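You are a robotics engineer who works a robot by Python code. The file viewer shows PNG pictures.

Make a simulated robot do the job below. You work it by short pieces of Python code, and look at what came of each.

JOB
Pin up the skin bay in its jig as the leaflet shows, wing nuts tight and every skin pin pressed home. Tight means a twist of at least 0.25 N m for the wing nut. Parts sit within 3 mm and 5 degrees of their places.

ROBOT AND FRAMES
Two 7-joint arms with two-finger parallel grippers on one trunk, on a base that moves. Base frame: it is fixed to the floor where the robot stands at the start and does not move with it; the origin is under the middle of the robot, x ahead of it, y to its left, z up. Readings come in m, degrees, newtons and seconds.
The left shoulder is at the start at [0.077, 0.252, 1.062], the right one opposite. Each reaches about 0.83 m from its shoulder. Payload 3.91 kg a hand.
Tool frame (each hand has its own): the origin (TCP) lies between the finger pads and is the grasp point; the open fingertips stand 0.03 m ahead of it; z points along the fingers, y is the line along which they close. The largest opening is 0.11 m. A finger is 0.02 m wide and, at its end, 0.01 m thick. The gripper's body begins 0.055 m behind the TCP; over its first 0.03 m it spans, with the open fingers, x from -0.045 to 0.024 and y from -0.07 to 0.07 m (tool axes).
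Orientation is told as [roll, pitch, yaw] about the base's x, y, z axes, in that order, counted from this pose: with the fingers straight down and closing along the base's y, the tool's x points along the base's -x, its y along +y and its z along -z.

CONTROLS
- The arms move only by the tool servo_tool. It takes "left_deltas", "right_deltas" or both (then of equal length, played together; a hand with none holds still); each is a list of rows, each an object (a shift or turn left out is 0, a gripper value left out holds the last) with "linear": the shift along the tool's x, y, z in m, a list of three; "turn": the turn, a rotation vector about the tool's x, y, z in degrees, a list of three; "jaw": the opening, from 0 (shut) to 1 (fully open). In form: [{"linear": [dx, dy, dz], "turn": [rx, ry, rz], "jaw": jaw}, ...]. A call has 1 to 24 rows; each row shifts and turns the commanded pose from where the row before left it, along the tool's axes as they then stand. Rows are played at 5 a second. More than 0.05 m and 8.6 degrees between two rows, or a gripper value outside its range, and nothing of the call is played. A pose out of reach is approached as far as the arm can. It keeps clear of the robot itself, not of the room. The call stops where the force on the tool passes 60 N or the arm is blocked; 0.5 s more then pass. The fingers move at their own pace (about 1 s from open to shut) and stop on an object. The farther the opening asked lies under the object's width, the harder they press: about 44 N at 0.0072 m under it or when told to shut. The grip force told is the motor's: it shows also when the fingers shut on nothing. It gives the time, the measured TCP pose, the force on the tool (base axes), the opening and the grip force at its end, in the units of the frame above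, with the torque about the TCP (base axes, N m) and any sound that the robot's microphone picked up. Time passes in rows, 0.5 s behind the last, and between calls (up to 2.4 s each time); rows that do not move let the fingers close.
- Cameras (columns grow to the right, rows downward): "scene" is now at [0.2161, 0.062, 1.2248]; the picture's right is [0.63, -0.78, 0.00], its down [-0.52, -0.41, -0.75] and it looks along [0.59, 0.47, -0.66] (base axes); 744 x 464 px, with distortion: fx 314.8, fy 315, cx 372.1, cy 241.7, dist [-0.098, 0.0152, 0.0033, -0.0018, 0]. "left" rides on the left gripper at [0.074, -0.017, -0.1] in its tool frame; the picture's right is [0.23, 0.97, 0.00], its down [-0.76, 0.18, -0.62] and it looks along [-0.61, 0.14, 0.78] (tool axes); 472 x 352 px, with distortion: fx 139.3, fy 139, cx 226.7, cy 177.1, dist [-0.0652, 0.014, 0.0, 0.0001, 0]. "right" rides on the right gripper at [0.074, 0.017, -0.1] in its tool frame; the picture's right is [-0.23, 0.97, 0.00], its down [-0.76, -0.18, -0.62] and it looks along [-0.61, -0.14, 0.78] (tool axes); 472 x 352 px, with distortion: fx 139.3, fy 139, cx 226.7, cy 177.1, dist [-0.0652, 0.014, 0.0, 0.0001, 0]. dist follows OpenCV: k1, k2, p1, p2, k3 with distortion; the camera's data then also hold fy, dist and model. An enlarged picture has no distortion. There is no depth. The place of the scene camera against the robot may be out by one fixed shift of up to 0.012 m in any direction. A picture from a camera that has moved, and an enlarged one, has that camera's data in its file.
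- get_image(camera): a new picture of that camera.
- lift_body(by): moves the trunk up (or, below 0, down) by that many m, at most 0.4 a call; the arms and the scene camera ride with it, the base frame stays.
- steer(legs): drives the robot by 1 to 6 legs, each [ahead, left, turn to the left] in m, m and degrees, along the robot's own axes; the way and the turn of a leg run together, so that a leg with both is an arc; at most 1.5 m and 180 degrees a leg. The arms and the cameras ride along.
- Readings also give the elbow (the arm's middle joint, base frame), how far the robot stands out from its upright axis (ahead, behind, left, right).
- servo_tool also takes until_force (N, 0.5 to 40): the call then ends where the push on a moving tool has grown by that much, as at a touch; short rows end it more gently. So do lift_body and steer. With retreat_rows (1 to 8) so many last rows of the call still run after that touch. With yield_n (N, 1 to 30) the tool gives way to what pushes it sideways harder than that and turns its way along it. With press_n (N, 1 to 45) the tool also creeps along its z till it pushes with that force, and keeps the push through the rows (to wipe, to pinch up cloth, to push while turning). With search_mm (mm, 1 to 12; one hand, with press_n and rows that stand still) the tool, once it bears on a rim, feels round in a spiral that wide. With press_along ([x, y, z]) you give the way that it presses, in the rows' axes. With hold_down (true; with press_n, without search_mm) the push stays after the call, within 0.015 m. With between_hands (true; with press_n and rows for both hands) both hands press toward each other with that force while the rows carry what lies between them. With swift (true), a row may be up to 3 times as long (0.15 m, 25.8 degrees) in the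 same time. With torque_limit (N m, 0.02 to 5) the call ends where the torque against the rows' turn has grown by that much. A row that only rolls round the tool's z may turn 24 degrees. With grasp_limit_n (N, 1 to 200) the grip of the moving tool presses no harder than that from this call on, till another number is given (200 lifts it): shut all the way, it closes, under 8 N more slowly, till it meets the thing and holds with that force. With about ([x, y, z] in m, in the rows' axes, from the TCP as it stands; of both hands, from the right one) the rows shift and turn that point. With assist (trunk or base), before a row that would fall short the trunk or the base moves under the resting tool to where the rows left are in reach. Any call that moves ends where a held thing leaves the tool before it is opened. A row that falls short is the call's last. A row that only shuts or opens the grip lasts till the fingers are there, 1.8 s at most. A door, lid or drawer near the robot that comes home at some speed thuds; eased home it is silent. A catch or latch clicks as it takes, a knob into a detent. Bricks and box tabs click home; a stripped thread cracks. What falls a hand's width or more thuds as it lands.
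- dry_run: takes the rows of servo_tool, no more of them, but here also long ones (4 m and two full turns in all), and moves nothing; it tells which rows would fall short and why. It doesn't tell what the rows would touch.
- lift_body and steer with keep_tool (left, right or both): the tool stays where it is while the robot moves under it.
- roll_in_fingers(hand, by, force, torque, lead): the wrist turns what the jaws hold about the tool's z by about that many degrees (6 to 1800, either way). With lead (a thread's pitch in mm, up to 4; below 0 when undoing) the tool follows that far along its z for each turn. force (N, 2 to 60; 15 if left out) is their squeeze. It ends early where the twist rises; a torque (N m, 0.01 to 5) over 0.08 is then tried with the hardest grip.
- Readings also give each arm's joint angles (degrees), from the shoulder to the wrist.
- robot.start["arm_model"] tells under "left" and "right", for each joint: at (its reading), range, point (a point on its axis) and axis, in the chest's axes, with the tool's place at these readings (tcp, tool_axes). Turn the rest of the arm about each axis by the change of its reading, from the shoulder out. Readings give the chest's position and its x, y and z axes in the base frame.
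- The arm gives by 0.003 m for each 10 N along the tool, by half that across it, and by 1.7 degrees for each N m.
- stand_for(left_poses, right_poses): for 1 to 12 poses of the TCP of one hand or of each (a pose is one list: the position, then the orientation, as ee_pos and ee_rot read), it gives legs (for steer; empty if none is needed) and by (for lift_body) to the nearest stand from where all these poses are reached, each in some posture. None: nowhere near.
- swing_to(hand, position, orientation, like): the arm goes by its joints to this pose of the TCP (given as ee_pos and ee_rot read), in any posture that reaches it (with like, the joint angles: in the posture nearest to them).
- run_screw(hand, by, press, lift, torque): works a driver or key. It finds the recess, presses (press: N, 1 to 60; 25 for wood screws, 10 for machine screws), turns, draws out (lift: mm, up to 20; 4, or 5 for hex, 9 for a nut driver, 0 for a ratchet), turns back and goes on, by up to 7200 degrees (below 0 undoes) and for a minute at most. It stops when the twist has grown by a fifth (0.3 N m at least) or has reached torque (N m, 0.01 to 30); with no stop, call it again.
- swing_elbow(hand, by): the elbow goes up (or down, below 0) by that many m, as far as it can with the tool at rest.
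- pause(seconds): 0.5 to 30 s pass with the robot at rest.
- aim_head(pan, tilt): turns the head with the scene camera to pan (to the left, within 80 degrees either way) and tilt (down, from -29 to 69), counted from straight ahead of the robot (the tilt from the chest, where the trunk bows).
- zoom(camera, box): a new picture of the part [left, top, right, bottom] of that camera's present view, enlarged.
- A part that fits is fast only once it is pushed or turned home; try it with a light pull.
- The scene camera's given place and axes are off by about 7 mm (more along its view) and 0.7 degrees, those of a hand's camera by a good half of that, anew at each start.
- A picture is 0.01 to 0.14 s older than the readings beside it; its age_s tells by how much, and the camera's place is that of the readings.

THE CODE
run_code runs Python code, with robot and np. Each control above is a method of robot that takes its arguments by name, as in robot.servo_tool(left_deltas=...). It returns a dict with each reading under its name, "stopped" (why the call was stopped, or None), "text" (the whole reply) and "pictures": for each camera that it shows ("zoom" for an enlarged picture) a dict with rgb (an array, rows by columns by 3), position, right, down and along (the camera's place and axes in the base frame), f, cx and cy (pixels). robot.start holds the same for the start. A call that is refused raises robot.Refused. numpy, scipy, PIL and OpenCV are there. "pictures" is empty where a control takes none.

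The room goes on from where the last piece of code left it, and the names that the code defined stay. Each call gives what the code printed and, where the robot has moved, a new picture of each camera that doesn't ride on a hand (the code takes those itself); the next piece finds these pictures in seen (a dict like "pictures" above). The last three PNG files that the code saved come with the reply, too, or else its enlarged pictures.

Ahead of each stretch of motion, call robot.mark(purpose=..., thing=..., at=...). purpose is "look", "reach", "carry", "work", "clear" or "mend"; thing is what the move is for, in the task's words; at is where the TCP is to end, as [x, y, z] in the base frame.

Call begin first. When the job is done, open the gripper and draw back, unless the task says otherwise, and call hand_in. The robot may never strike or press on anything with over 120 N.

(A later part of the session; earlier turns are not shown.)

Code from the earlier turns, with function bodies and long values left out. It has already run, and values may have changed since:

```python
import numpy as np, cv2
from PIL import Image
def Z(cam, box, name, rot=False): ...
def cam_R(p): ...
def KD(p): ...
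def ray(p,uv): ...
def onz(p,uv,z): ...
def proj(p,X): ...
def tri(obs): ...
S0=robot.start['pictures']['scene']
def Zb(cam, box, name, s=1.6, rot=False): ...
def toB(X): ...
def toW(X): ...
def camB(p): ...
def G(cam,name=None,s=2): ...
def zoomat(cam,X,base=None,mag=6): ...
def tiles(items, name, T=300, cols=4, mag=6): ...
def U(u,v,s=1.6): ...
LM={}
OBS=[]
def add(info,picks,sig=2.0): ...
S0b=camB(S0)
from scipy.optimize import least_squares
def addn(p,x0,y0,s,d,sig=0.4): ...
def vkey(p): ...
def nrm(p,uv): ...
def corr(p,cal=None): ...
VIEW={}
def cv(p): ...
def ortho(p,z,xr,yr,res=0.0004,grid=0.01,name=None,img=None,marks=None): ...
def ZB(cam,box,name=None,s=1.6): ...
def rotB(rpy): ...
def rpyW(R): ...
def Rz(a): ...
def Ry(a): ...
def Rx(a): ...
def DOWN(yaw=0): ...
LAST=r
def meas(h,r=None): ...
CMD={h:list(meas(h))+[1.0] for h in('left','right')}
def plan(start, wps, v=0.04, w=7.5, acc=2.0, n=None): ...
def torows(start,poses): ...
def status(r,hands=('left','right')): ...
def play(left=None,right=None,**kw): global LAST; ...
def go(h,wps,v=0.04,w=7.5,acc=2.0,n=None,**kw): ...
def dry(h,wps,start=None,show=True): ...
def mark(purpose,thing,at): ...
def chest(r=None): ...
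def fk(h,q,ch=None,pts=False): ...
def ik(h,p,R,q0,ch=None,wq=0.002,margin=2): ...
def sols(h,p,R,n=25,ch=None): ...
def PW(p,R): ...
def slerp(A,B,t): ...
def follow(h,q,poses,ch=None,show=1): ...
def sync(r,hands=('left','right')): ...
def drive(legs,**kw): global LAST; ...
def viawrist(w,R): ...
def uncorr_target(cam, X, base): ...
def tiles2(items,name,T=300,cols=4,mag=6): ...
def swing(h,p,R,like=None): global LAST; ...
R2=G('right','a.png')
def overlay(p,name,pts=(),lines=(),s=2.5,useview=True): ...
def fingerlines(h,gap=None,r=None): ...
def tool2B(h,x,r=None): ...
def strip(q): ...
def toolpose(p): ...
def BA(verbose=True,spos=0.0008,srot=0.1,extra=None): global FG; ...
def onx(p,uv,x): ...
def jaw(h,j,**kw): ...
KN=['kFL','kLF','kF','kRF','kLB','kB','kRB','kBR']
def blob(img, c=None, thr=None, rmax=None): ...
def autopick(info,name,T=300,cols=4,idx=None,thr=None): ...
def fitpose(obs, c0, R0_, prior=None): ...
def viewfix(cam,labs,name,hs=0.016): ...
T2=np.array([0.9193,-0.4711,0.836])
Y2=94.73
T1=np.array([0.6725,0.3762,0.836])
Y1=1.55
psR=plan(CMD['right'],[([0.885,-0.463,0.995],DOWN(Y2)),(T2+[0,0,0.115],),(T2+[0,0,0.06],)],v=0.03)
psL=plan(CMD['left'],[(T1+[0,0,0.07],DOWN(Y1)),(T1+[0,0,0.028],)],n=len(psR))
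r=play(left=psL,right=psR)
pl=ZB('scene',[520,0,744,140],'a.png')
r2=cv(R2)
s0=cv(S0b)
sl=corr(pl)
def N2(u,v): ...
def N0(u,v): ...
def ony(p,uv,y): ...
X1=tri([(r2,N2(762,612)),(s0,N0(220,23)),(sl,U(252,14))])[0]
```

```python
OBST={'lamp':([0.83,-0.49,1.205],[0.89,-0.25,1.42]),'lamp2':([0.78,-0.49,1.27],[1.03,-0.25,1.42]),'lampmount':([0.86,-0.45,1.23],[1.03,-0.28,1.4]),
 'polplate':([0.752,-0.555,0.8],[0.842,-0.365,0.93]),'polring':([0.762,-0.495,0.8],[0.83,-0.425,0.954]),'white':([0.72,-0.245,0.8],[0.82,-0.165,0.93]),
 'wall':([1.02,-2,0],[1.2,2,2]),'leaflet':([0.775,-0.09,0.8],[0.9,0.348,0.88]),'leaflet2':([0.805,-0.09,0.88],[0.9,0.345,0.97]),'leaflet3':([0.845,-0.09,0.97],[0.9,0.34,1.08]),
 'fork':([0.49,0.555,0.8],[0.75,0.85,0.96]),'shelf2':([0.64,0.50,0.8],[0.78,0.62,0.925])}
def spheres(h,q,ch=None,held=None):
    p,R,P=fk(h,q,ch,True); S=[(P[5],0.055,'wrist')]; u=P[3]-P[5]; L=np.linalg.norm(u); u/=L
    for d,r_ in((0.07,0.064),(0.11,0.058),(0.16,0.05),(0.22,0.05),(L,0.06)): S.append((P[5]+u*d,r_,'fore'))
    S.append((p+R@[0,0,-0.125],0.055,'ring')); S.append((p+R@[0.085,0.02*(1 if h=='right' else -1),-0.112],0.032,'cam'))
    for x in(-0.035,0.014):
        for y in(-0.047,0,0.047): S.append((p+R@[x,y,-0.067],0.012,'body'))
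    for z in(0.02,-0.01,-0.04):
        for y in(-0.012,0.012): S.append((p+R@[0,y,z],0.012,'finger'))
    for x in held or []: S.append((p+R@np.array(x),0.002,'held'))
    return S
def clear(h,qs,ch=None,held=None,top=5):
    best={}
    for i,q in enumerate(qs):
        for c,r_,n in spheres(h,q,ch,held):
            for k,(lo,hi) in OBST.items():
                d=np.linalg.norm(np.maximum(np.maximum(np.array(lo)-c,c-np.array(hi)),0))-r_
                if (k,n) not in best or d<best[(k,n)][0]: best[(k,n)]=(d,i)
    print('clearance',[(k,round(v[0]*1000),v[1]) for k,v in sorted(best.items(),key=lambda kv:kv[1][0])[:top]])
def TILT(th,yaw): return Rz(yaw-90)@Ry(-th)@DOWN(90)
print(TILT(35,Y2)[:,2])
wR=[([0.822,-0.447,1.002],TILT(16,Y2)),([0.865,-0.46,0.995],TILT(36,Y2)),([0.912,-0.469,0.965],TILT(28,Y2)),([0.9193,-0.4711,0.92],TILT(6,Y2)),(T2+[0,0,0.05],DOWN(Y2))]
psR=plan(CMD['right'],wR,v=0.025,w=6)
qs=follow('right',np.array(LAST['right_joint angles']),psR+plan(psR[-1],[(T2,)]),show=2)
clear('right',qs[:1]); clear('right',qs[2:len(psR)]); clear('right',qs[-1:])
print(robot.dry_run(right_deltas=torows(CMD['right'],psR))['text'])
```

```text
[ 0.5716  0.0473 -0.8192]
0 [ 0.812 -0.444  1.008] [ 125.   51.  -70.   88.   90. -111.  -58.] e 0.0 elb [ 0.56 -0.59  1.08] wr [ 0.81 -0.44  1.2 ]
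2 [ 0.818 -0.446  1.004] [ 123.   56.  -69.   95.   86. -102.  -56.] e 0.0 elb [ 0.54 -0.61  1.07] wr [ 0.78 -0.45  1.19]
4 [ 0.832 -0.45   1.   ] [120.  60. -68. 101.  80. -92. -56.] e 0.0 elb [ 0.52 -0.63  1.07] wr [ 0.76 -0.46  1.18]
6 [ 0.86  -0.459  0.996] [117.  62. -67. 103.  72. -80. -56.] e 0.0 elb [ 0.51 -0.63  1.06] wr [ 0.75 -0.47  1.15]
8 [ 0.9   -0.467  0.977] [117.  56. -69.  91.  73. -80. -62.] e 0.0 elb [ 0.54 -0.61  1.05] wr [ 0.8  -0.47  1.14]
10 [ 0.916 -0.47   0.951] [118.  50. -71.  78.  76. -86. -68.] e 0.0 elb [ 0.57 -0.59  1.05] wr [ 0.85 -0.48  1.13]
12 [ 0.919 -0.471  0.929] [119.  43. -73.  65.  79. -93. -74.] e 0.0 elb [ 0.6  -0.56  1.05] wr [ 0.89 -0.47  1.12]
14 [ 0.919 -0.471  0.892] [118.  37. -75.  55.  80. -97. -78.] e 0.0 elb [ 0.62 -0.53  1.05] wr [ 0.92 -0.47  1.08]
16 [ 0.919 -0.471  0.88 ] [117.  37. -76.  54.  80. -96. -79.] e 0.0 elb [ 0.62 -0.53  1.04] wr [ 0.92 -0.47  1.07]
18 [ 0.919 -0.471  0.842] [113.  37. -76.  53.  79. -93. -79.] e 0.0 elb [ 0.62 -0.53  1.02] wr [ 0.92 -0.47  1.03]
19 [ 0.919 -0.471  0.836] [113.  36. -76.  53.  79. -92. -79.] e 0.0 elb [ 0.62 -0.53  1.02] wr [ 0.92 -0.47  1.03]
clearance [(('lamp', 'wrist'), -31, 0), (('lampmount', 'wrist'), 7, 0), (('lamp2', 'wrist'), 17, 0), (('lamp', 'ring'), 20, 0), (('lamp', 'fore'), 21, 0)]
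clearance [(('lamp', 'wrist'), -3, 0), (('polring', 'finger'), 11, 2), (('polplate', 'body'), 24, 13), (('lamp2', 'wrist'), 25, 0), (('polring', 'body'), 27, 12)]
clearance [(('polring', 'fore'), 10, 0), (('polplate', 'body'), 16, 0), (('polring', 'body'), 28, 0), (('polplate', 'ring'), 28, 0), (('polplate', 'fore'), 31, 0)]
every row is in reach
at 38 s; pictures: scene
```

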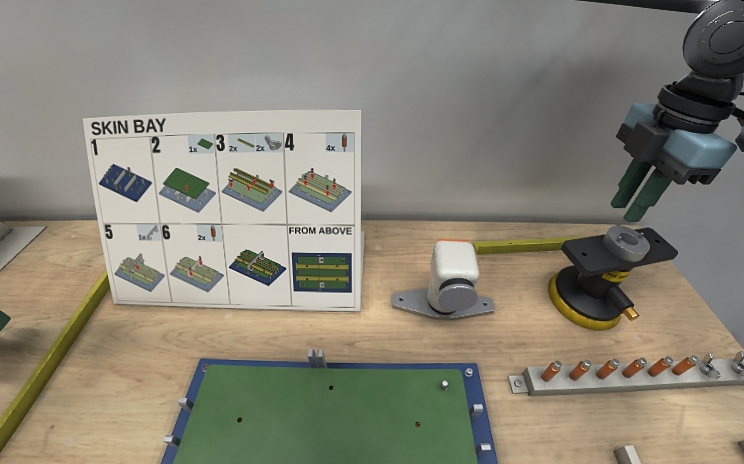

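```python
mark("mend","stringer behind the polisher, dipping under the wall lamp",T2+[0,0,0.05])
psL=plan(CMD['left'],[(T1+[0,0,0.07],DOWN(Y1)),(T1+[0,0,0.028],)],n=len(psR))
r=play(left=psL,right=psR)
if r['stopped']: sync(r)
L5=G('left','a.png'); R5=G('right','b.png'); pl=ZB('scene',[500,40,744,340],'c.png')
qs=follow('right',np.array(LAST['right_joint angles']),plan(CMD['right'],[(T2,)]),show=0); clear('right',qs)
```

```text
t 41.2 stopped: None
left pos [0.6713 0.3773 0.863 ] -cmd [-1.2  1.1 -1. ] rot-cmd [0.1 0.  0. ] F [ 0.1  0.2 -0.3] M [ 0.   -0.01  0.01] gap 0.0185 grip 0.1 q [110.7, 86.5, -78.9, 112.5, 89.0, -89.7, 27.4] elb [0.381 0.484 1.054]
right pos [ 0.9205 -0.473   0.8844] -cmd [ 1.2 -1.9 -1.6] rot-cmd [-0.   0.1  0.1] F [ 0.2  0.8 -0.9] M [-0.03 -0.   -0.01] gap 0.019 grip 0.2 q [118.9, 36.7, -78.4, 53.0, 82.0, -95.8, -79.1] elb [ 0.619 -0.525  1.047]
  > left joints allow a turn about the tool's z of: [200.0, -140.0]
  > right joints allow a turn about the tool's z of: [250.0, -90.0]
  > the right wrist leant on something, up to 10 N
  > stops so far: 1
clearance [(('polring', 'fore'), 11, 3), (('polplate', 'body'), 16, 3), (('polring', 'body'), 28, 3), (('polplate', 'ring'), 28, 3), (('polplate', 'fore'), 32, 3)]
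at 41 s; pictures: scene, a.png, b.png, c.png
```

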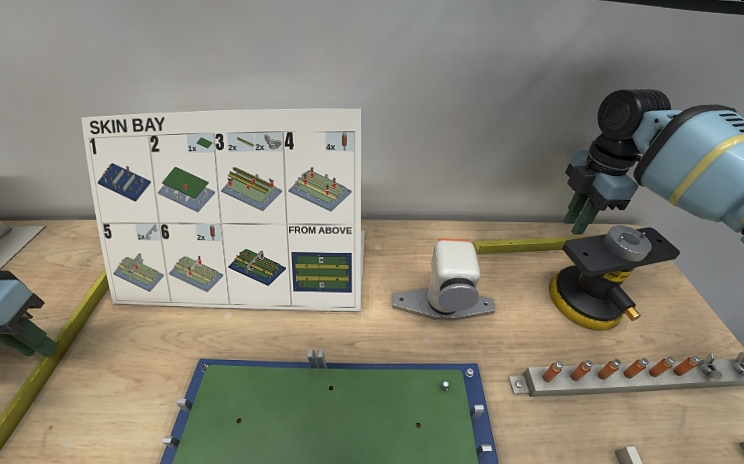

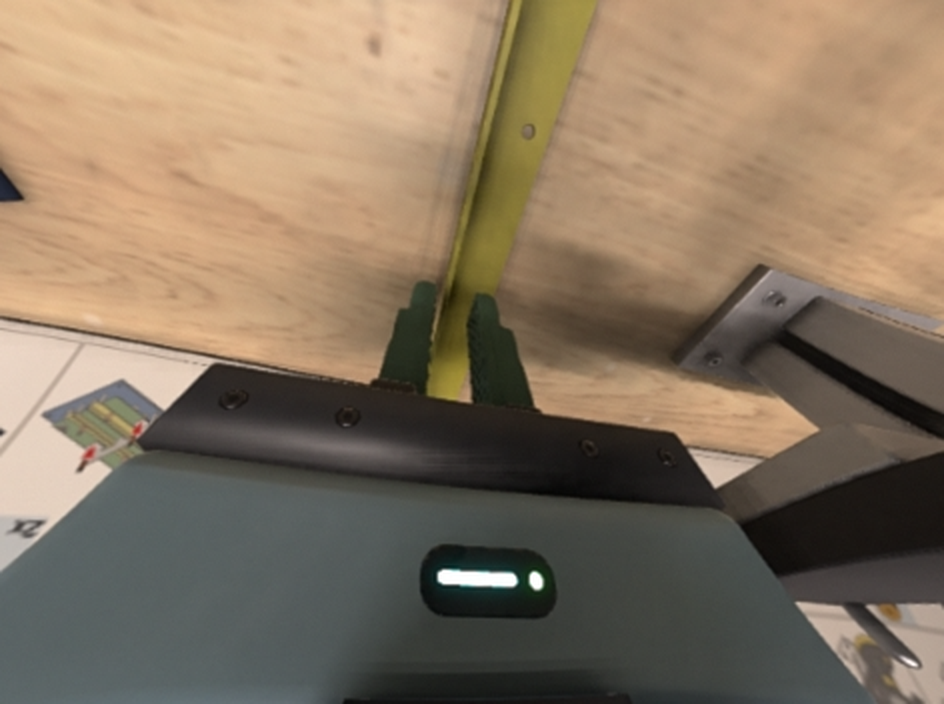

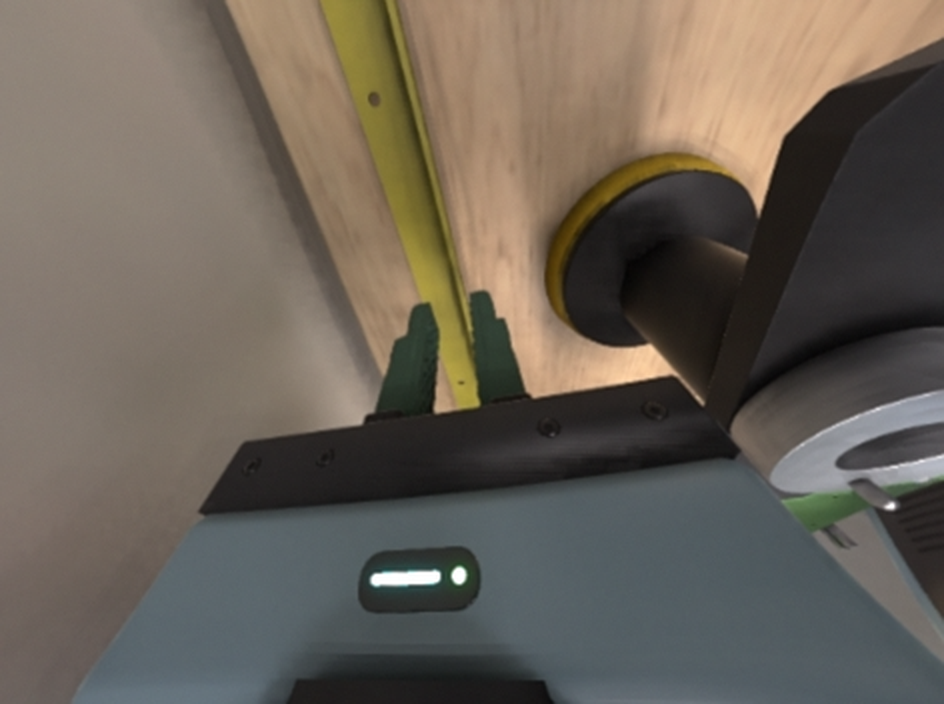

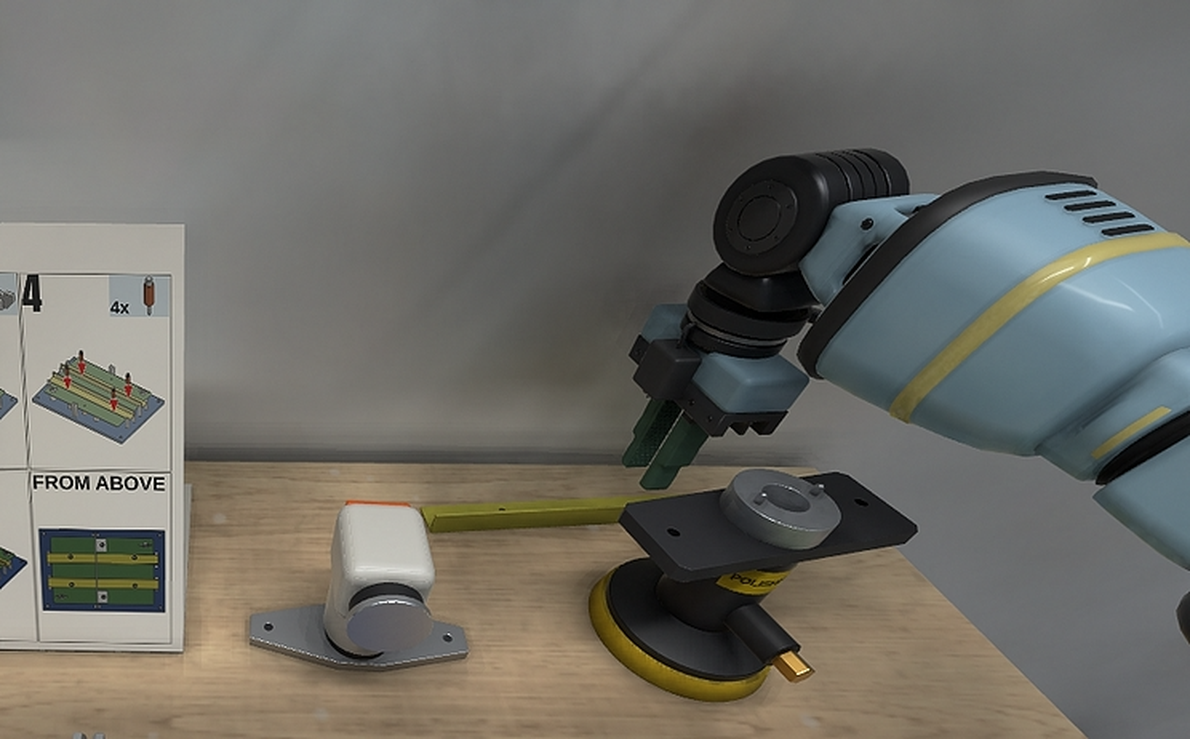

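```python
P=fk('right',LAST['right_joint angles'],pts=True)[2]; u=P[3]-P[5]; u/=np.linalg.norm(u); q=corr(pl)
for uv in [(815,378),(905,422),(1035,455),(1050,171),(1100,185),(1190,240),(1098,495)]:
    o,d=ray(q,U(*uv)); n=np.cross(u,d); n/=np.linalg.norm(n); A=np.linalg.lstsq(np.array([u,-d]).T,o-P[5],rcond=None)[0]
    print(uv,'r',round((o-P[5])@n,3),'along',round(A[0],3))
def local(h,name,z,xr,yr,res=0.0002,box=None,marks=None,grid=0.01):
    # top view from a hand camera
    b=G(h); q=corr(b); cs=np.array([[x,y,z] for x in xr for y in yr]); uv=proj(q,cs)
    box=box or [max(0,uv[:,0].min()),max(0,uv[:,1].min()),min(b['rgb'].shape[1],uv[:,0].max()),min(b['rgb'].shape[0],uv[:,1].max())]
    p=ZB(h,box); ortho(p,z,xr,yr,res,grid,name,marks=marks); return p
tR=toolpose(R5)[0]; tL=toolpose(L5)[0]; print(tR,tL)
p_=local('right','a.png',0.822,(0.895,0.965),(-0.59,-0.45),0.00015,marks=[tR])
p_=local('left','b.png',0.822,(0.57,0.69),(0.35,0.42),0.00015,marks=[tL])
```

```text
(815, 378) r -0.062 along 0.094
(905, 422) r -0.052 along 0.144
(1035, 455) r -0.032 along 0.189
(1050, 171) r 0.06 along 0.085
(1100, 185) r 0.062 along 0.106
(1190, 240) r 0.057 along 0.148
(1098, 495) r -0.031 along 0.216
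[ 0.9203 -0.4721  0.8838] [0.6715 0.3766 0.8642]
at 41 s; pictures: a.png, b.png
```

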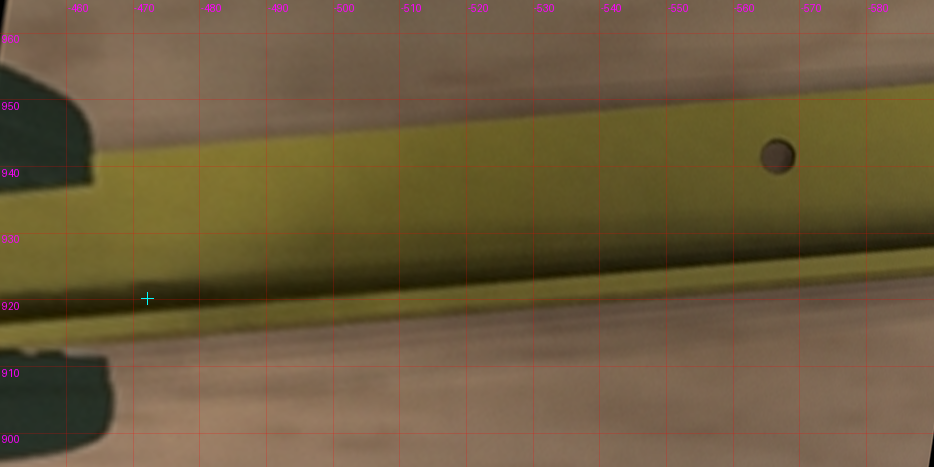

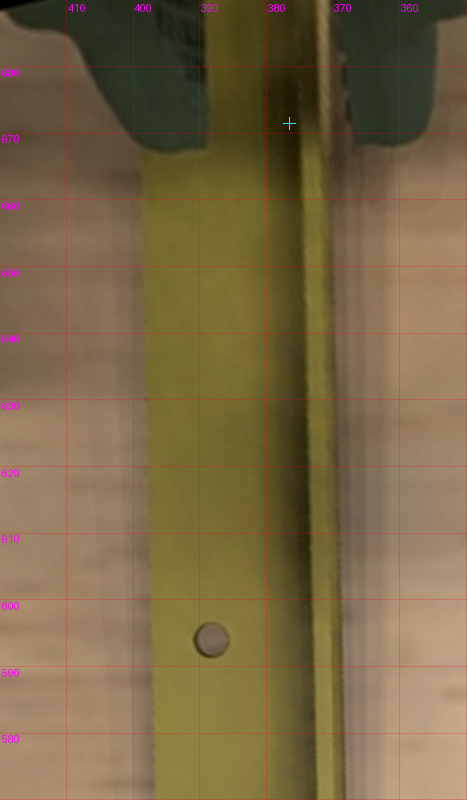

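```python
gR=CMD['right'][0]+[-0.0034,-0.0003,0]; gR[2]=CMD['right'][0][2]+(0.838-0.8842)
gL=CMD['left'][0]+[0,-0.0034,0]; gL[2]=CMD['left'][0][2]+(0.837-0.8637)
mark("reach","stringers",gR)
psR=plan(CMD['right'],[(gR+[0,0,0.02],),(gR,)],v=0.012); psL=plan(CMD['left'],[(gL+[0,0,0.013],),(gL,)],n=len(psR))
r=play(left=psL,right=psR)
if r['stopped']: sync(r)
elif max(np.linalg.norm(r['left_ft_force']),np.linalg.norm(r['right_ft_force']))<4 and 'leant' not in r['text']:
    r=play(left=[(gL,CMD['left'][1],0.0)],right=[(gR,CMD['right'][1],0.0)])
L6=G('left','a.png'); R6=G('right','b.png')
```

```text
t 42.9 stopped: None
left pos [0.6717 0.3732 0.8365] -cmd [-0.8  0.4 -0.8] rot-cmd [0.1 0.1 0. ] F [-0.4  0.1  0. ] M [ 0.   -0.01 -0.03] gap 0.0185 grip 0.0 q [107.7, 86.0, -80.6, 112.5, 87.0, -85.7, 28.0] elb [0.384 0.483 1.053]
right pos [ 0.9169 -0.4736  0.8384] -cmd [ 1.  -2.2 -1.4] rot-cmd [-0.1 -0.   0.1] F [0.2 0.1 0.2] M [0.01 0.04 0.  ] gap 0.019 grip 0.1 q [115.2, 37.5, -80.7, 54.2, 82.4, -90.6, -78.5] elb [ 0.615 -0.531  1.03 ]
  > left joints allow a turn about the tool's z of: [200.0, -140.0]
  > right joints allow a turn about the tool's z of: [250.0, -90.0]
  > stops so far: 1
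t 43.4 stopped: None
left pos [0.6717 0.3732 0.8365] -cmd [-0.8  0.4 -0.8] rot-cmd [ 0.1  0.  -0. ] F [-0.3  0.1  1.4] M [-0.    0.03 -0.06] gap 0.0023 grip 43.9 q [107.7, 86.0, -80.5, 112.5, 87.0, -85.7, 28.0] elb [0.387 0.486 1.05 ]
right pos [ 0.9169 -0.4736  0.8385] -cmd [ 1.  -2.2 -1.3] rot-cmd [-0.1 -0.   0.1] F [ 0.9 -0.1  0.4] M [-0.01 -0.01  0.  ] gap 0.0022 grip 44.3 q [115.2, 37.5, -80.7, 54.1, 82.5, -90.6, -78.5] elb [ 0.615 -0.531  1.03 ]
  > left joints allow a turn about the tool's z of: [200.0, -140.0]
  > right joints allow a turn about the tool's z of: [250.0, -90.0]
  > stops so far: 1
at 43 s; pictures: scene, a.png, b.png
```

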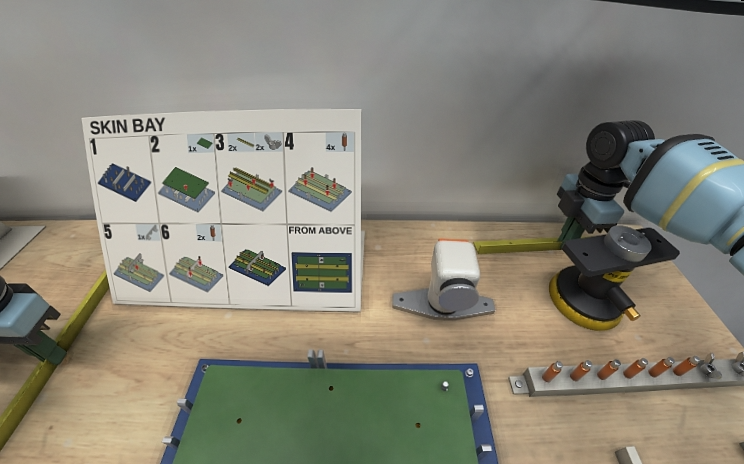

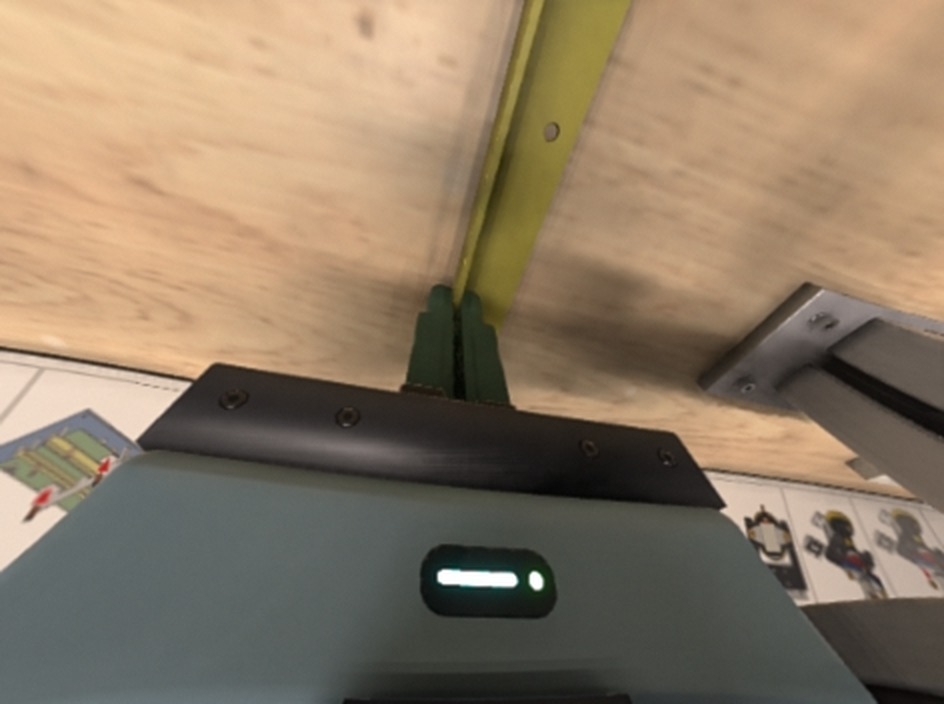

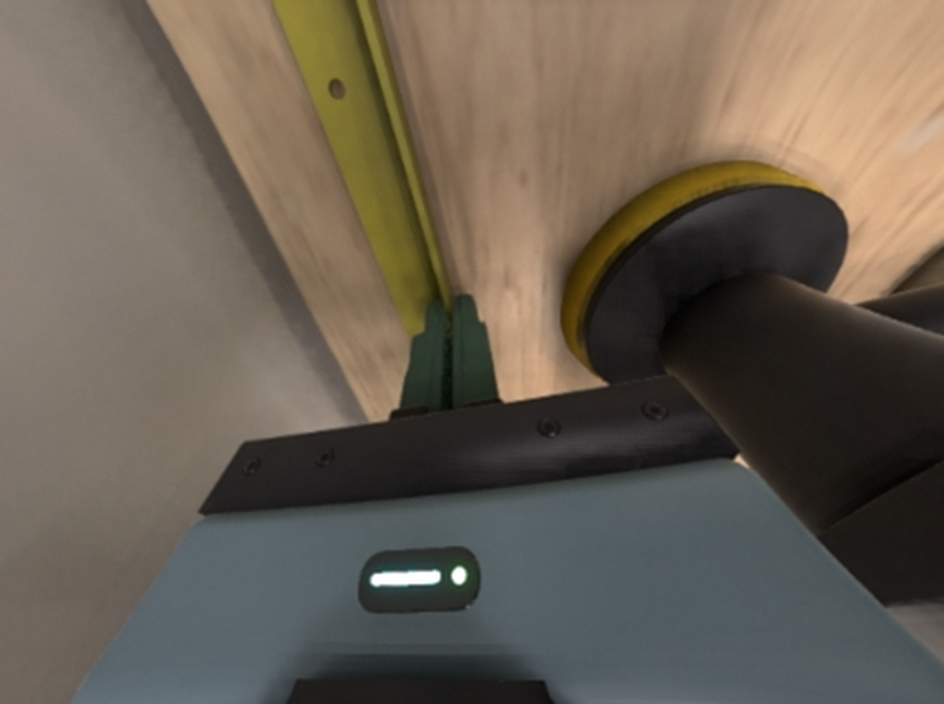

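```python
def intool(p,uv,zt):
    t,R=toolpose(p); o,d=ray(corr(p),uv); o=R.T@(o-t); d=R.T@d; return o+d*(zt-o[2])/d[2]
hL=onz(corr(L6),U(552,131,2),0.803); hR=onz(corr(R6),U(337,89,2),0.803)
it=tiles2([('left','hL',hL,0.01),('right','hR',hR,0.01)],'a.png'); pk=autopick(it,'a.png',thr=25)
ZL=0.837-0.803; ZR=0.838-0.803
HL=intool(it[0],pk[0],ZL); HR=intool(it[1],pk[1],ZR); print(HL,HR,toolpose(L6)[0],toolpose(R6)[0])
heldR=[[x,y,z] for x in(-0.175,-0.1,-0.05,0,0.05,0.1,0.175) for y,z in((0.002,0.038),(-0.031,0.038),(0,0.016))]
heldL=[[x,y,z] for x in(-0.195,-0.15,-0.1,0,0.1,0.155) for y,z in((-0.002,0.037),(0.031,0.037),(0,0.015))]
wR=[(gR+[0,0,0.05],),([0.917,-0.471,0.935],TILT(10,Y2)),([0.912,-0.469,0.985],TILT(32,Y2)),([0.89,-0.465,1.008],TILT(42,Y2)),([0.85,-0.46,1.01],TILT(42,Y2))]
psR=plan(CMD['right'],wR,v=0.022,w=6)
psL=plan(CMD['left'],[(gL+[0,0,0.04],),(gL+[-0.01,0.005,0.10],)],n=len(psR))
qs=follow('right',np.array(LAST['right_joint angles']),psR,show=0); clear('right',qs[2:],held=heldR,top=8)
cp,cR=chest()
for s_ in(0.25,0.5,0.75,1): clear('right',qs[-1:],(cp+s_*np.array([-0.205,0.02,0]),cR),held=heldR,top=3)
ql=follow('left',np.array(LAST['left_joint angles']),psL,show=0); clear('left',ql,held=heldL)
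print(len(psR),robot.dry_run(right_deltas=torows(CMD['right'],psR),left_deltas=torows(CMD['left'],psL))['text'])
```

```text
[0.0788 0.021  0.034 ] [ 0.0982 -0.0205  0.035 ] [0.6719 0.3737 0.8366] [ 0.9177 -0.472   0.8393]
clearance [(('lamp', 'wrist'), 6, 6), (('polplate', 'body'), 19, 0), (('polring', 'body'), 24, 1), (('lamp', 'fore'), 29, 4), (('polring', 'finger'), 29, 11), (('lampmount', 'wrist'), 40, 5), (('wall', 'body'), 44, 0), (('wall', 'held'), 45, 5)]
clearance [(('polring', 'finger'), 21, 0), (('polring', 'held'), 24, 0), (('polplate', 'finger'), 45, 0)]
clearance [(('polring', 'finger'), 23, 0), (('polring', 'held'), 24, 0), (('polplate', 'finger'), 45, 0)]
clearance [(('polring', 'held'), 44, 0), (('polring', 'finger'), 54, 0), (('polplate', 'held'), 54, 0)]
clearance [(('polring', 'held'), 79, 0), (('white', 'held'), 83, 0), (('polplate', 'held'), 86, 0)]
clearance [(('leaflet', 'held'), 24, 4), (('leaflet2', 'held'), 30, 9), (('leaflet', 'body'), 59, 0), (('leaflet3', 'held'), 62, 13), (('shelf2', 'body'), 67, 0)]
14 every row is in reach
at 43 s; pictures: scene, a.png
```

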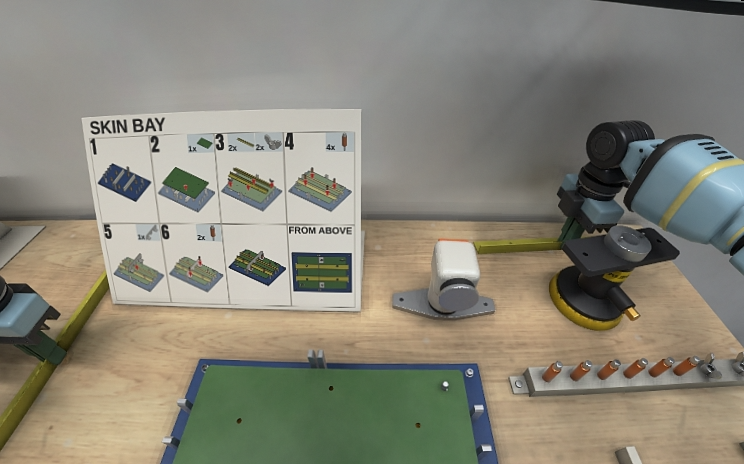

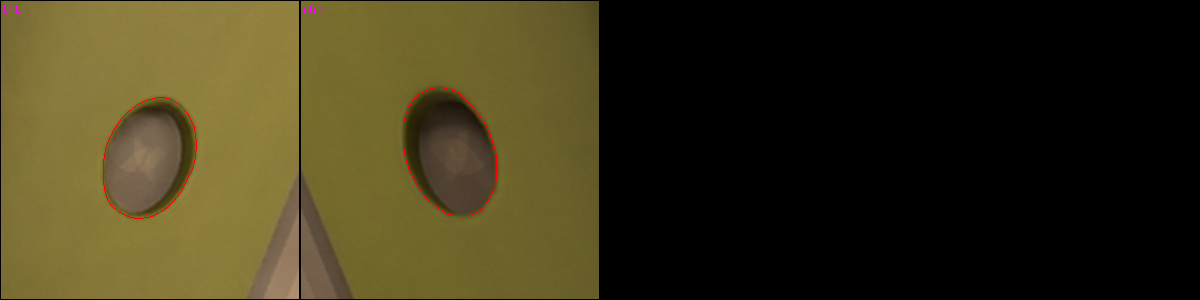

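```python
wR=[(gR+[0,0,0.04],),([0.919,-0.471,0.915],TILT(12,Y2)),([0.917,-0.470,0.96],TILT(33,Y2)),([0.90,-0.466,0.998],TILT(48,Y2)),([0.855,-0.46,1.008],TILT(48,Y2))]
psR=plan(CMD['right'],wR,v=0.022,w=6)
psL=plan(CMD['left'],[(gL+[0,0.002,0.04],),(gL+[-0.015,0.008,0.10],)],n=len(psR))
qs=follow('right',np.array(LAST['right_joint angles']),psR,show=0); clear('right',qs[2:],held=heldR,top=8)
for s_ in(0.125,0.25,0.5,0.75): clear('right',qs[-1:],(cp+s_*np.array([-0.205,0.02,0]),cR),held=heldR,top=3)
t=robot.dry_run(right_deltas=torows(CMD['right'],psR),left_deltas=torows(CMD['left'],psL))['text']; print(len(psR),t)
if 'every row' in t:
    mark("carry","stringers",[0.573,-0.05,0.886])
    r=play(left=psL,right=psR)
    if r['stopped']: sync(r)
    elif 'leant' not in r['text']: r=drive([[-0.205,0.02,0]])
```

```text
clearance [(('polplate', 'body'), 18, 0), (('polring', 'body'), 19, 2), (('lamp', 'wrist'), 32, 5), (('polring', 'finger'), 33, 11), (('wall', 'held'), 40, 5), (('polring', 'ring'), 45, 0), (('wall', 'body'), 45, 0), (('polplate', 'finger'), 47, 11)]
clearance [(('polring', 'finger'), 20, 0), (('polring', 'held'), 36, 0), (('polplate', 'finger'), 44, 0)]
clearance [(('polring', 'finger'), 20, 0), (('polring', 'held'), 25, 0), (('polplate', 'finger'), 44, 0)]
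clearance [(('polring', 'finger'), 20, 0), (('polring', 'held'), 25, 0), (('polplate', 'finger'), 44, 0)]
clearance [(('polring', 'held'), 38, 0), (('polring', 'finger'), 50, 0), (('polplate', 'held'), 51, 0)]
14 every row is in reach
t 46.5 stopped: None
left pos [0.6568 0.3808 0.9361] -cmd [-0.7  0.  -1.2] rot-cmd [ 0.1  0.2 -0.1] F [-0.3 -0.  -2.2] M [-0.03  0.01  0.  ] gap 0.0022 grip 44.1 q [114.6, 88.0, -70.5, 113.6, 94.5, -101.0, 27.5] elb [0.373 0.485 1.065]
right pos [ 0.8573 -0.4612  1.0077] -cmd [ 2.3 -1.2 -0.3] rot-cmd [0.1 0.1 0.1] F [-0.8 -0.1 -1. ] M [-0.04  0.02  0.01] gap 0.0022 grip 44.2 q [115.6, 69.3, -68.8, 111.9, 63.7, -66.6, -49.6] elb [ 0.476 -0.654  1.054]
  > left joints allow a turn about the tool's z of: [190.0, -140.0]
  > right joints allow a turn about the tool's z of: [310.0, -120.0]
  > stops so far: 1
t 48.5 stopped: None
left pos [0.4511 0.401  0.9359] -cmd [0. 0. 0.] rot-cmd [0. 0. 0.] F [ 0.5 -1.5 -2.1] M [-0.01  0.04  0.01] gap 0.0022 grip 43.8 q [114.6, 88.0, -70.6, 113.5, 94.4, -100.9, 27.3] elb [0.168 0.503 1.066]
right pos [ 0.6526 -0.4394  1.0067] -cmd [0. 0. 0.] rot-cmd [0. 0. 0.] F [-0.1 -0.2 -1.4] M [ 0.03  0.03 -0.01] gap 0.0022 grip 43.4 q [115.7, 69.2, -68.8, 111.9, 63.7, -66.7, -49.6] elb [ 0.275 -0.631  1.053]
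  > stops so far: 1
base [ 0.0495 -0.0792  0.    ] 45.3 chest [ 0.1112 -0.08    1.0725]
at 48 s; pictures: scene
```

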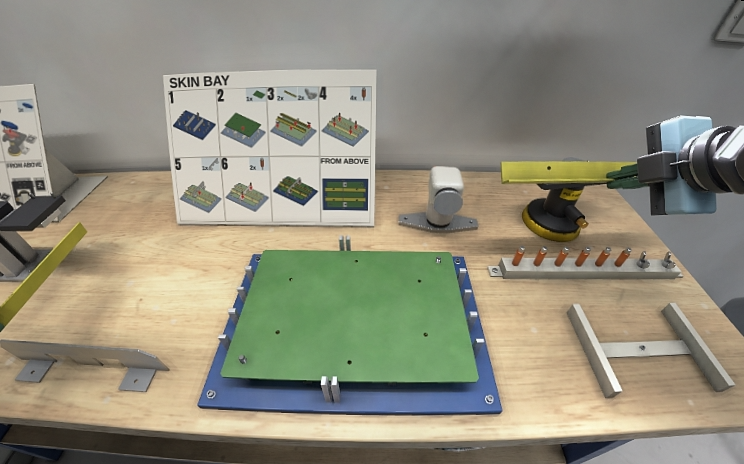

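```python
JN=['J'+n for n in KN[1:-1]]
LM['w1']=np.array([0.6535,-0.579,0.835]); LM['w2']=np.array([0.6533,-0.634,0.835])
iS=tiles2([('scene',n,None,0.016) for n in JN+['sL','sR','cFL','cFR','fR','fL','n1','n6']]+[('scene',n,None,0.025) for n in['w1','w2']],'a.png')
pk=autopick(iS,'a.png',idx=range(6),thr=30)
pj=ZB('scene',[190,225,510,420]); ortho(pj,0.8585,(0.42,0.68),(-0.24,0.14),0.00032,0.01,'b.png')
```

```text
at 48 s; pictures: a.png, b.png
```

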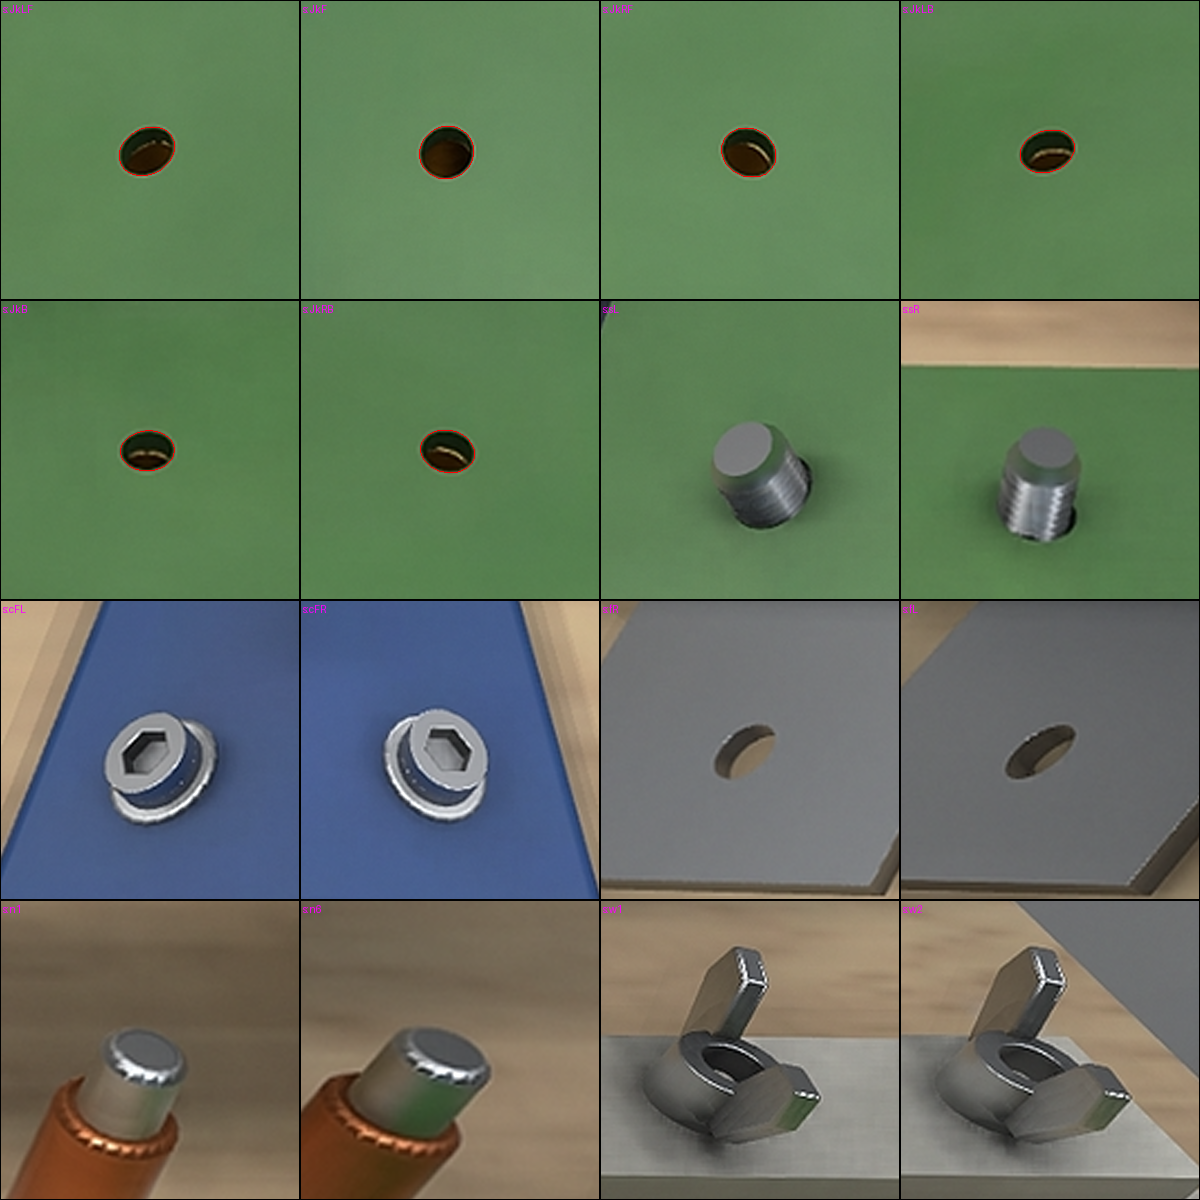

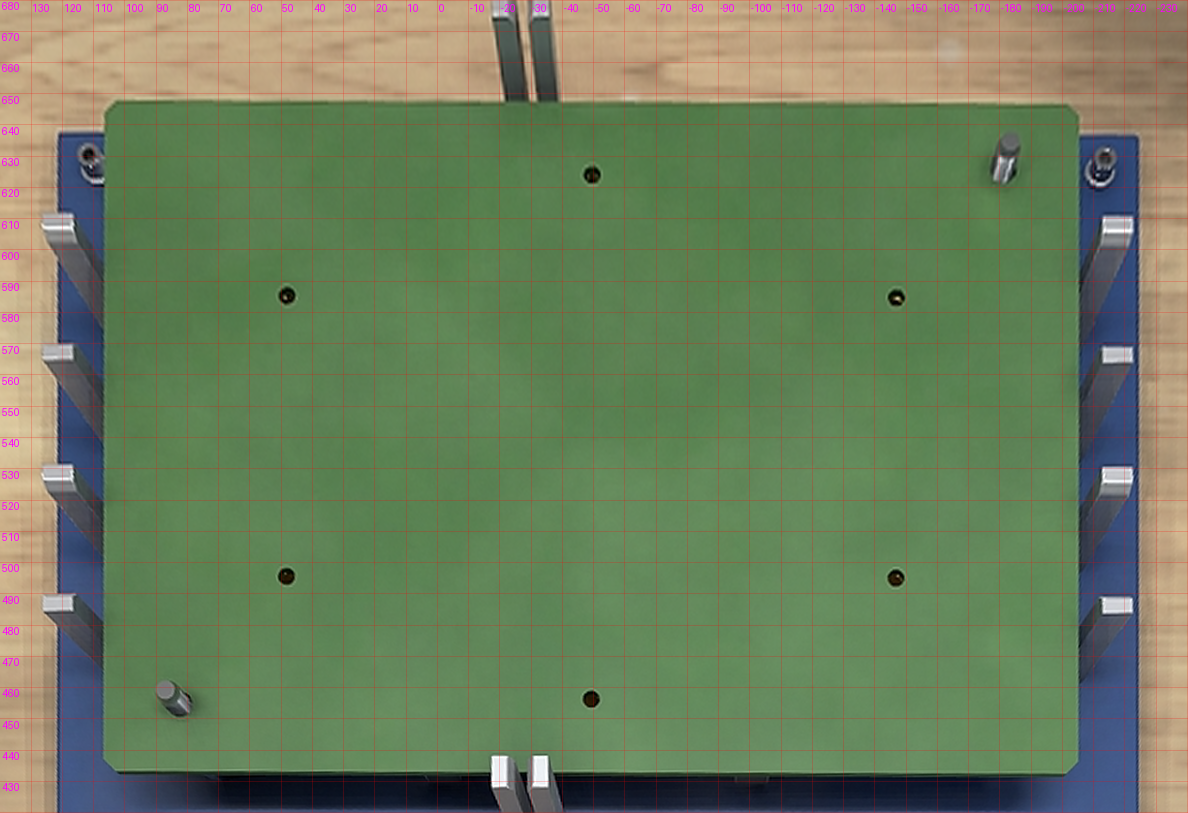

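```python
for i in pk: OBS.append((JN[i],strip(iS[i]),pk[i],2.0))
add(iS,{6:(743,448),7:(1047,448),8:(145,752),9:(448,750),10:(745,751.5),11:(1041,751.5),12:(147,1051),13:(444,1051),14:(734,1061),15:(1031,1061)})
BA(verbose=JN+['sL','sR','w1','w2','n1','n6','fL','fR'])
def skinframe():
    c=np.mean([LM[n] for n in JN],0); a=(LM['JkLB']+LM['JkLF']-LM['JkRB']-LM['JkRF']); return c,np.degrees(np.arctan2(-a[0],a[1]))
SKC,SKY=skinframe(); print(SKC,SKY)
Rp=DOWN(90+SKY); PB=LM['JkRB']+[0,0,0.003]-Rp@HR; print(PB)
psR=plan(CMD['right'],[([0.61,-0.29,0.975],TILT(18,92)),(PB+[0.002,-0.035,0.045],Rp),(PB+[0,0,0.018],)],v=0.032,w=7,acc=3)
qs=follow('right',np.array(LAST['right_joint angles']),psR,show=4); clear('right',qs,held=heldR)
t=robot.dry_run(right_deltas=torows(CMD['right'],psR))['text']; print(len(psR),t)
if 'every row' in t:
    mark("carry","rear stringer",PB); r=play(right=psR)
R7=G('right','a.png')
```

```text
rms 0.39 cost 41.1 [] finger [0.0095 0.0007 0.0293]
scene [-0.6 -7.9 -8.9] [ 0.98 -0.15 -0.31] sd [0.7 0.7 0.7] [0.07 0.06 0.06]
left [0.6 3.7 6. ] [-0.33 -0.05  0.26] sd [0.3 0.6 0.7] [0.15 0.08 0.07]
right [0.2 0.8 1.1] [-0.03 -0.1   0.2 ] sd [0.3 0.6 0.9] [0.12 0.09 0.08]
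JkB [ 0.6334 -0.049   0.8482] [0.6 0.4 0.9]
JkF [ 0.4612 -0.0487  0.8482] [0.5 0.5 0.9]
JkLB [0.5936 0.0512 0.8482] [0.6 0.4 0.9]
JkLF [0.5015 0.0513 0.8482] [0.6 0.5 0.9]
JkRB [ 0.593  -0.1491  0.8481] [0.6 0.4 0.9]
JkRF [ 0.5009 -0.1489  0.8482] [0.6 0.5 0.9]
fL [0.4445 0.425  0.8034] [0.6 0.7 0.8]
fR [0.4424 0.2526 0.8033] [0.5 0.5 0.8]
n1 [ 0.654  -0.3289  0.8641] [0.6 0.5 0.7]
n6 [ 0.6533 -0.5284  0.8641] [0.7 0.7 0.7]
sL [0.4597 0.0867 0.8576] [0.5 0.4 0.7]
sR [ 0.6355 -0.1839  0.8575] [0.6 0.5 0.8]
w1 [ 0.6526 -0.5774  0.8332] [1.  1.3 1.1]
w2 [ 0.6528 -0.6323  0.8331] [1.  1.5 1.1]
[ 0.5473 -0.0489  0.8482] -0.1842589095221103
[ 0.5728 -0.0508  0.8861]
0 [ 0.651 -0.434  1.006] [116.  69. -69. 112.  64. -68. -49.] e 0.0 elb [ 0.28 -0.63  1.06] wr [ 0.51 -0.45  1.14]
4 [ 0.621 -0.335  0.984] [121.  52. -72. 110.  73. -90. -37.] e 0.0 elb [ 0.36 -0.58  1.07] wr [ 0.54 -0.34  1.15]
8 [ 0.594 -0.212  0.961] [ 122.   32.  -75.  101.   82. -100.  -23.] e 0.0 elb [ 0.43 -0.48  1.07] wr [ 0.56 -0.21  1.15]
12 [ 0.575 -0.089  0.932] [ 121.   12.  -77.   86.   87. -102.  -16.] e 0.0 elb [ 0.46 -0.37  1.06] wr [ 0.57 -0.09  1.12]
15 [ 0.573 -0.051  0.904] [119.   6. -79.  81.  85. -99. -15.] e 0.0 elb [ 0.46 -0.34  1.05] wr [ 0.57 -0.05  1.09]
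clearance [(('white', 'held'), 67, 4), (('polring', 'held'), 73, 0), (('polplate', 'held'), 77, 2), (('polring', 'finger'), 88, 0), (('white', 'finger'), 92, 6)]
16 every row is in reach
t 52.0 stopped: None
right pos [ 0.5736 -0.0521  0.9034] -cmd [ 0.8 -1.3 -0.7] rot-cmd [ 0.2 -0.  -0. ] F [-0.1  0.5 -1.3] M [-0.01  0.04 -0.01] gap 0.0022 grip 44.2 q [120.0, 6.4, -81.4, 81.3, 86.4, -97.7, -15.1] elb [ 0.465 -0.339  1.052]
  > right joints allow a turn about the tool's z of: [190.0, -150.0]
  > stops so far: 1
at 52 s; pictures: scene, a.png
```

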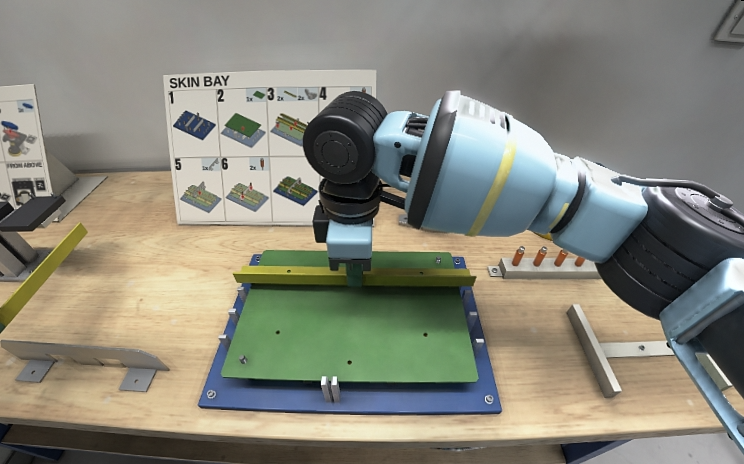

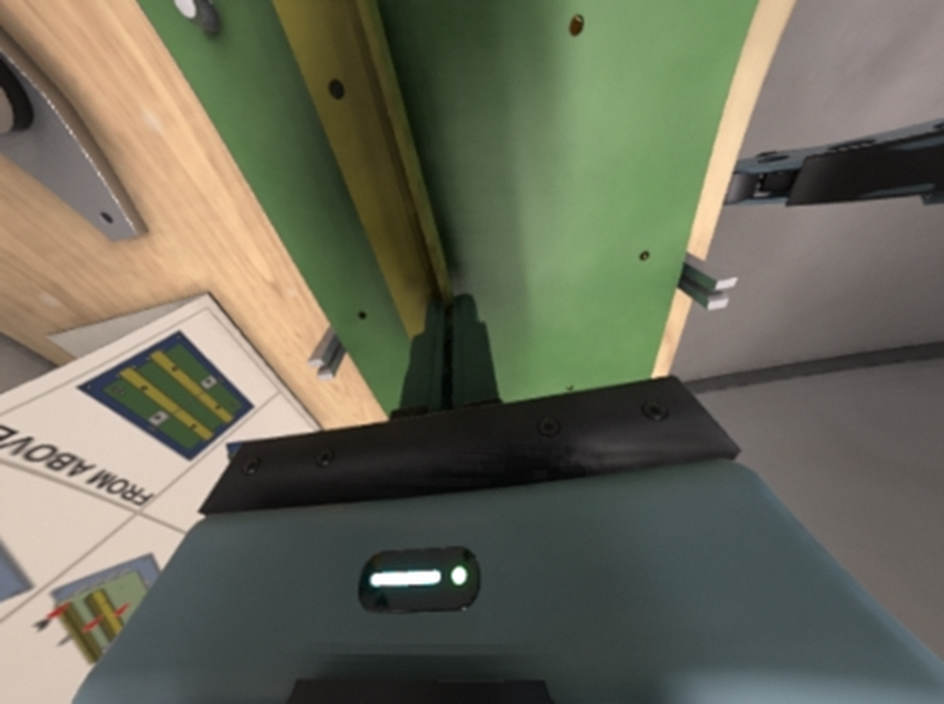

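```python
def locate(info,picks,sig=2.0):
    # refine this view's pose from known landmarks, store in VIEW
    p=info[list(picks)[0]]; k=vkey(p); sv=np.array([0.001]*3+[np.radians(0.12)]*3)
    def f(x):
        r=[x/sv]
        for i,uv in picks.items(): r.append((proj(corr(corr(info[i]),x),LM[info[i]['lab']])-uv)/sig)
        return np.concatenate(r)
    s=least_squares(f,np.zeros(6),x_scale=0.001); VIEW[k]=s.x; print('view',p['cam'],(s.x[:3]*1000).round(1),np.degrees(s.x[3:]).round(2),'res',s.fun[6:].round(1))
up=np.array([0,0,0.021])
it=tiles2([('right',n,None,0.012) for n in['JkRF','JkF','JkB','sR']]+[('right','h',LM['JkRB']+up,0.012),('scene','h',LM['JkRB']+up,0.012),('scene','h2',LM['JkLB']+up,0.012)]+[('scene',n,None,0.012) for n in['JkLF','JkRF','JkF']],'a.png')
pk=autopick(it,'a.png',thr=22)
```

```text
at 52 s; pictures: a.png
```

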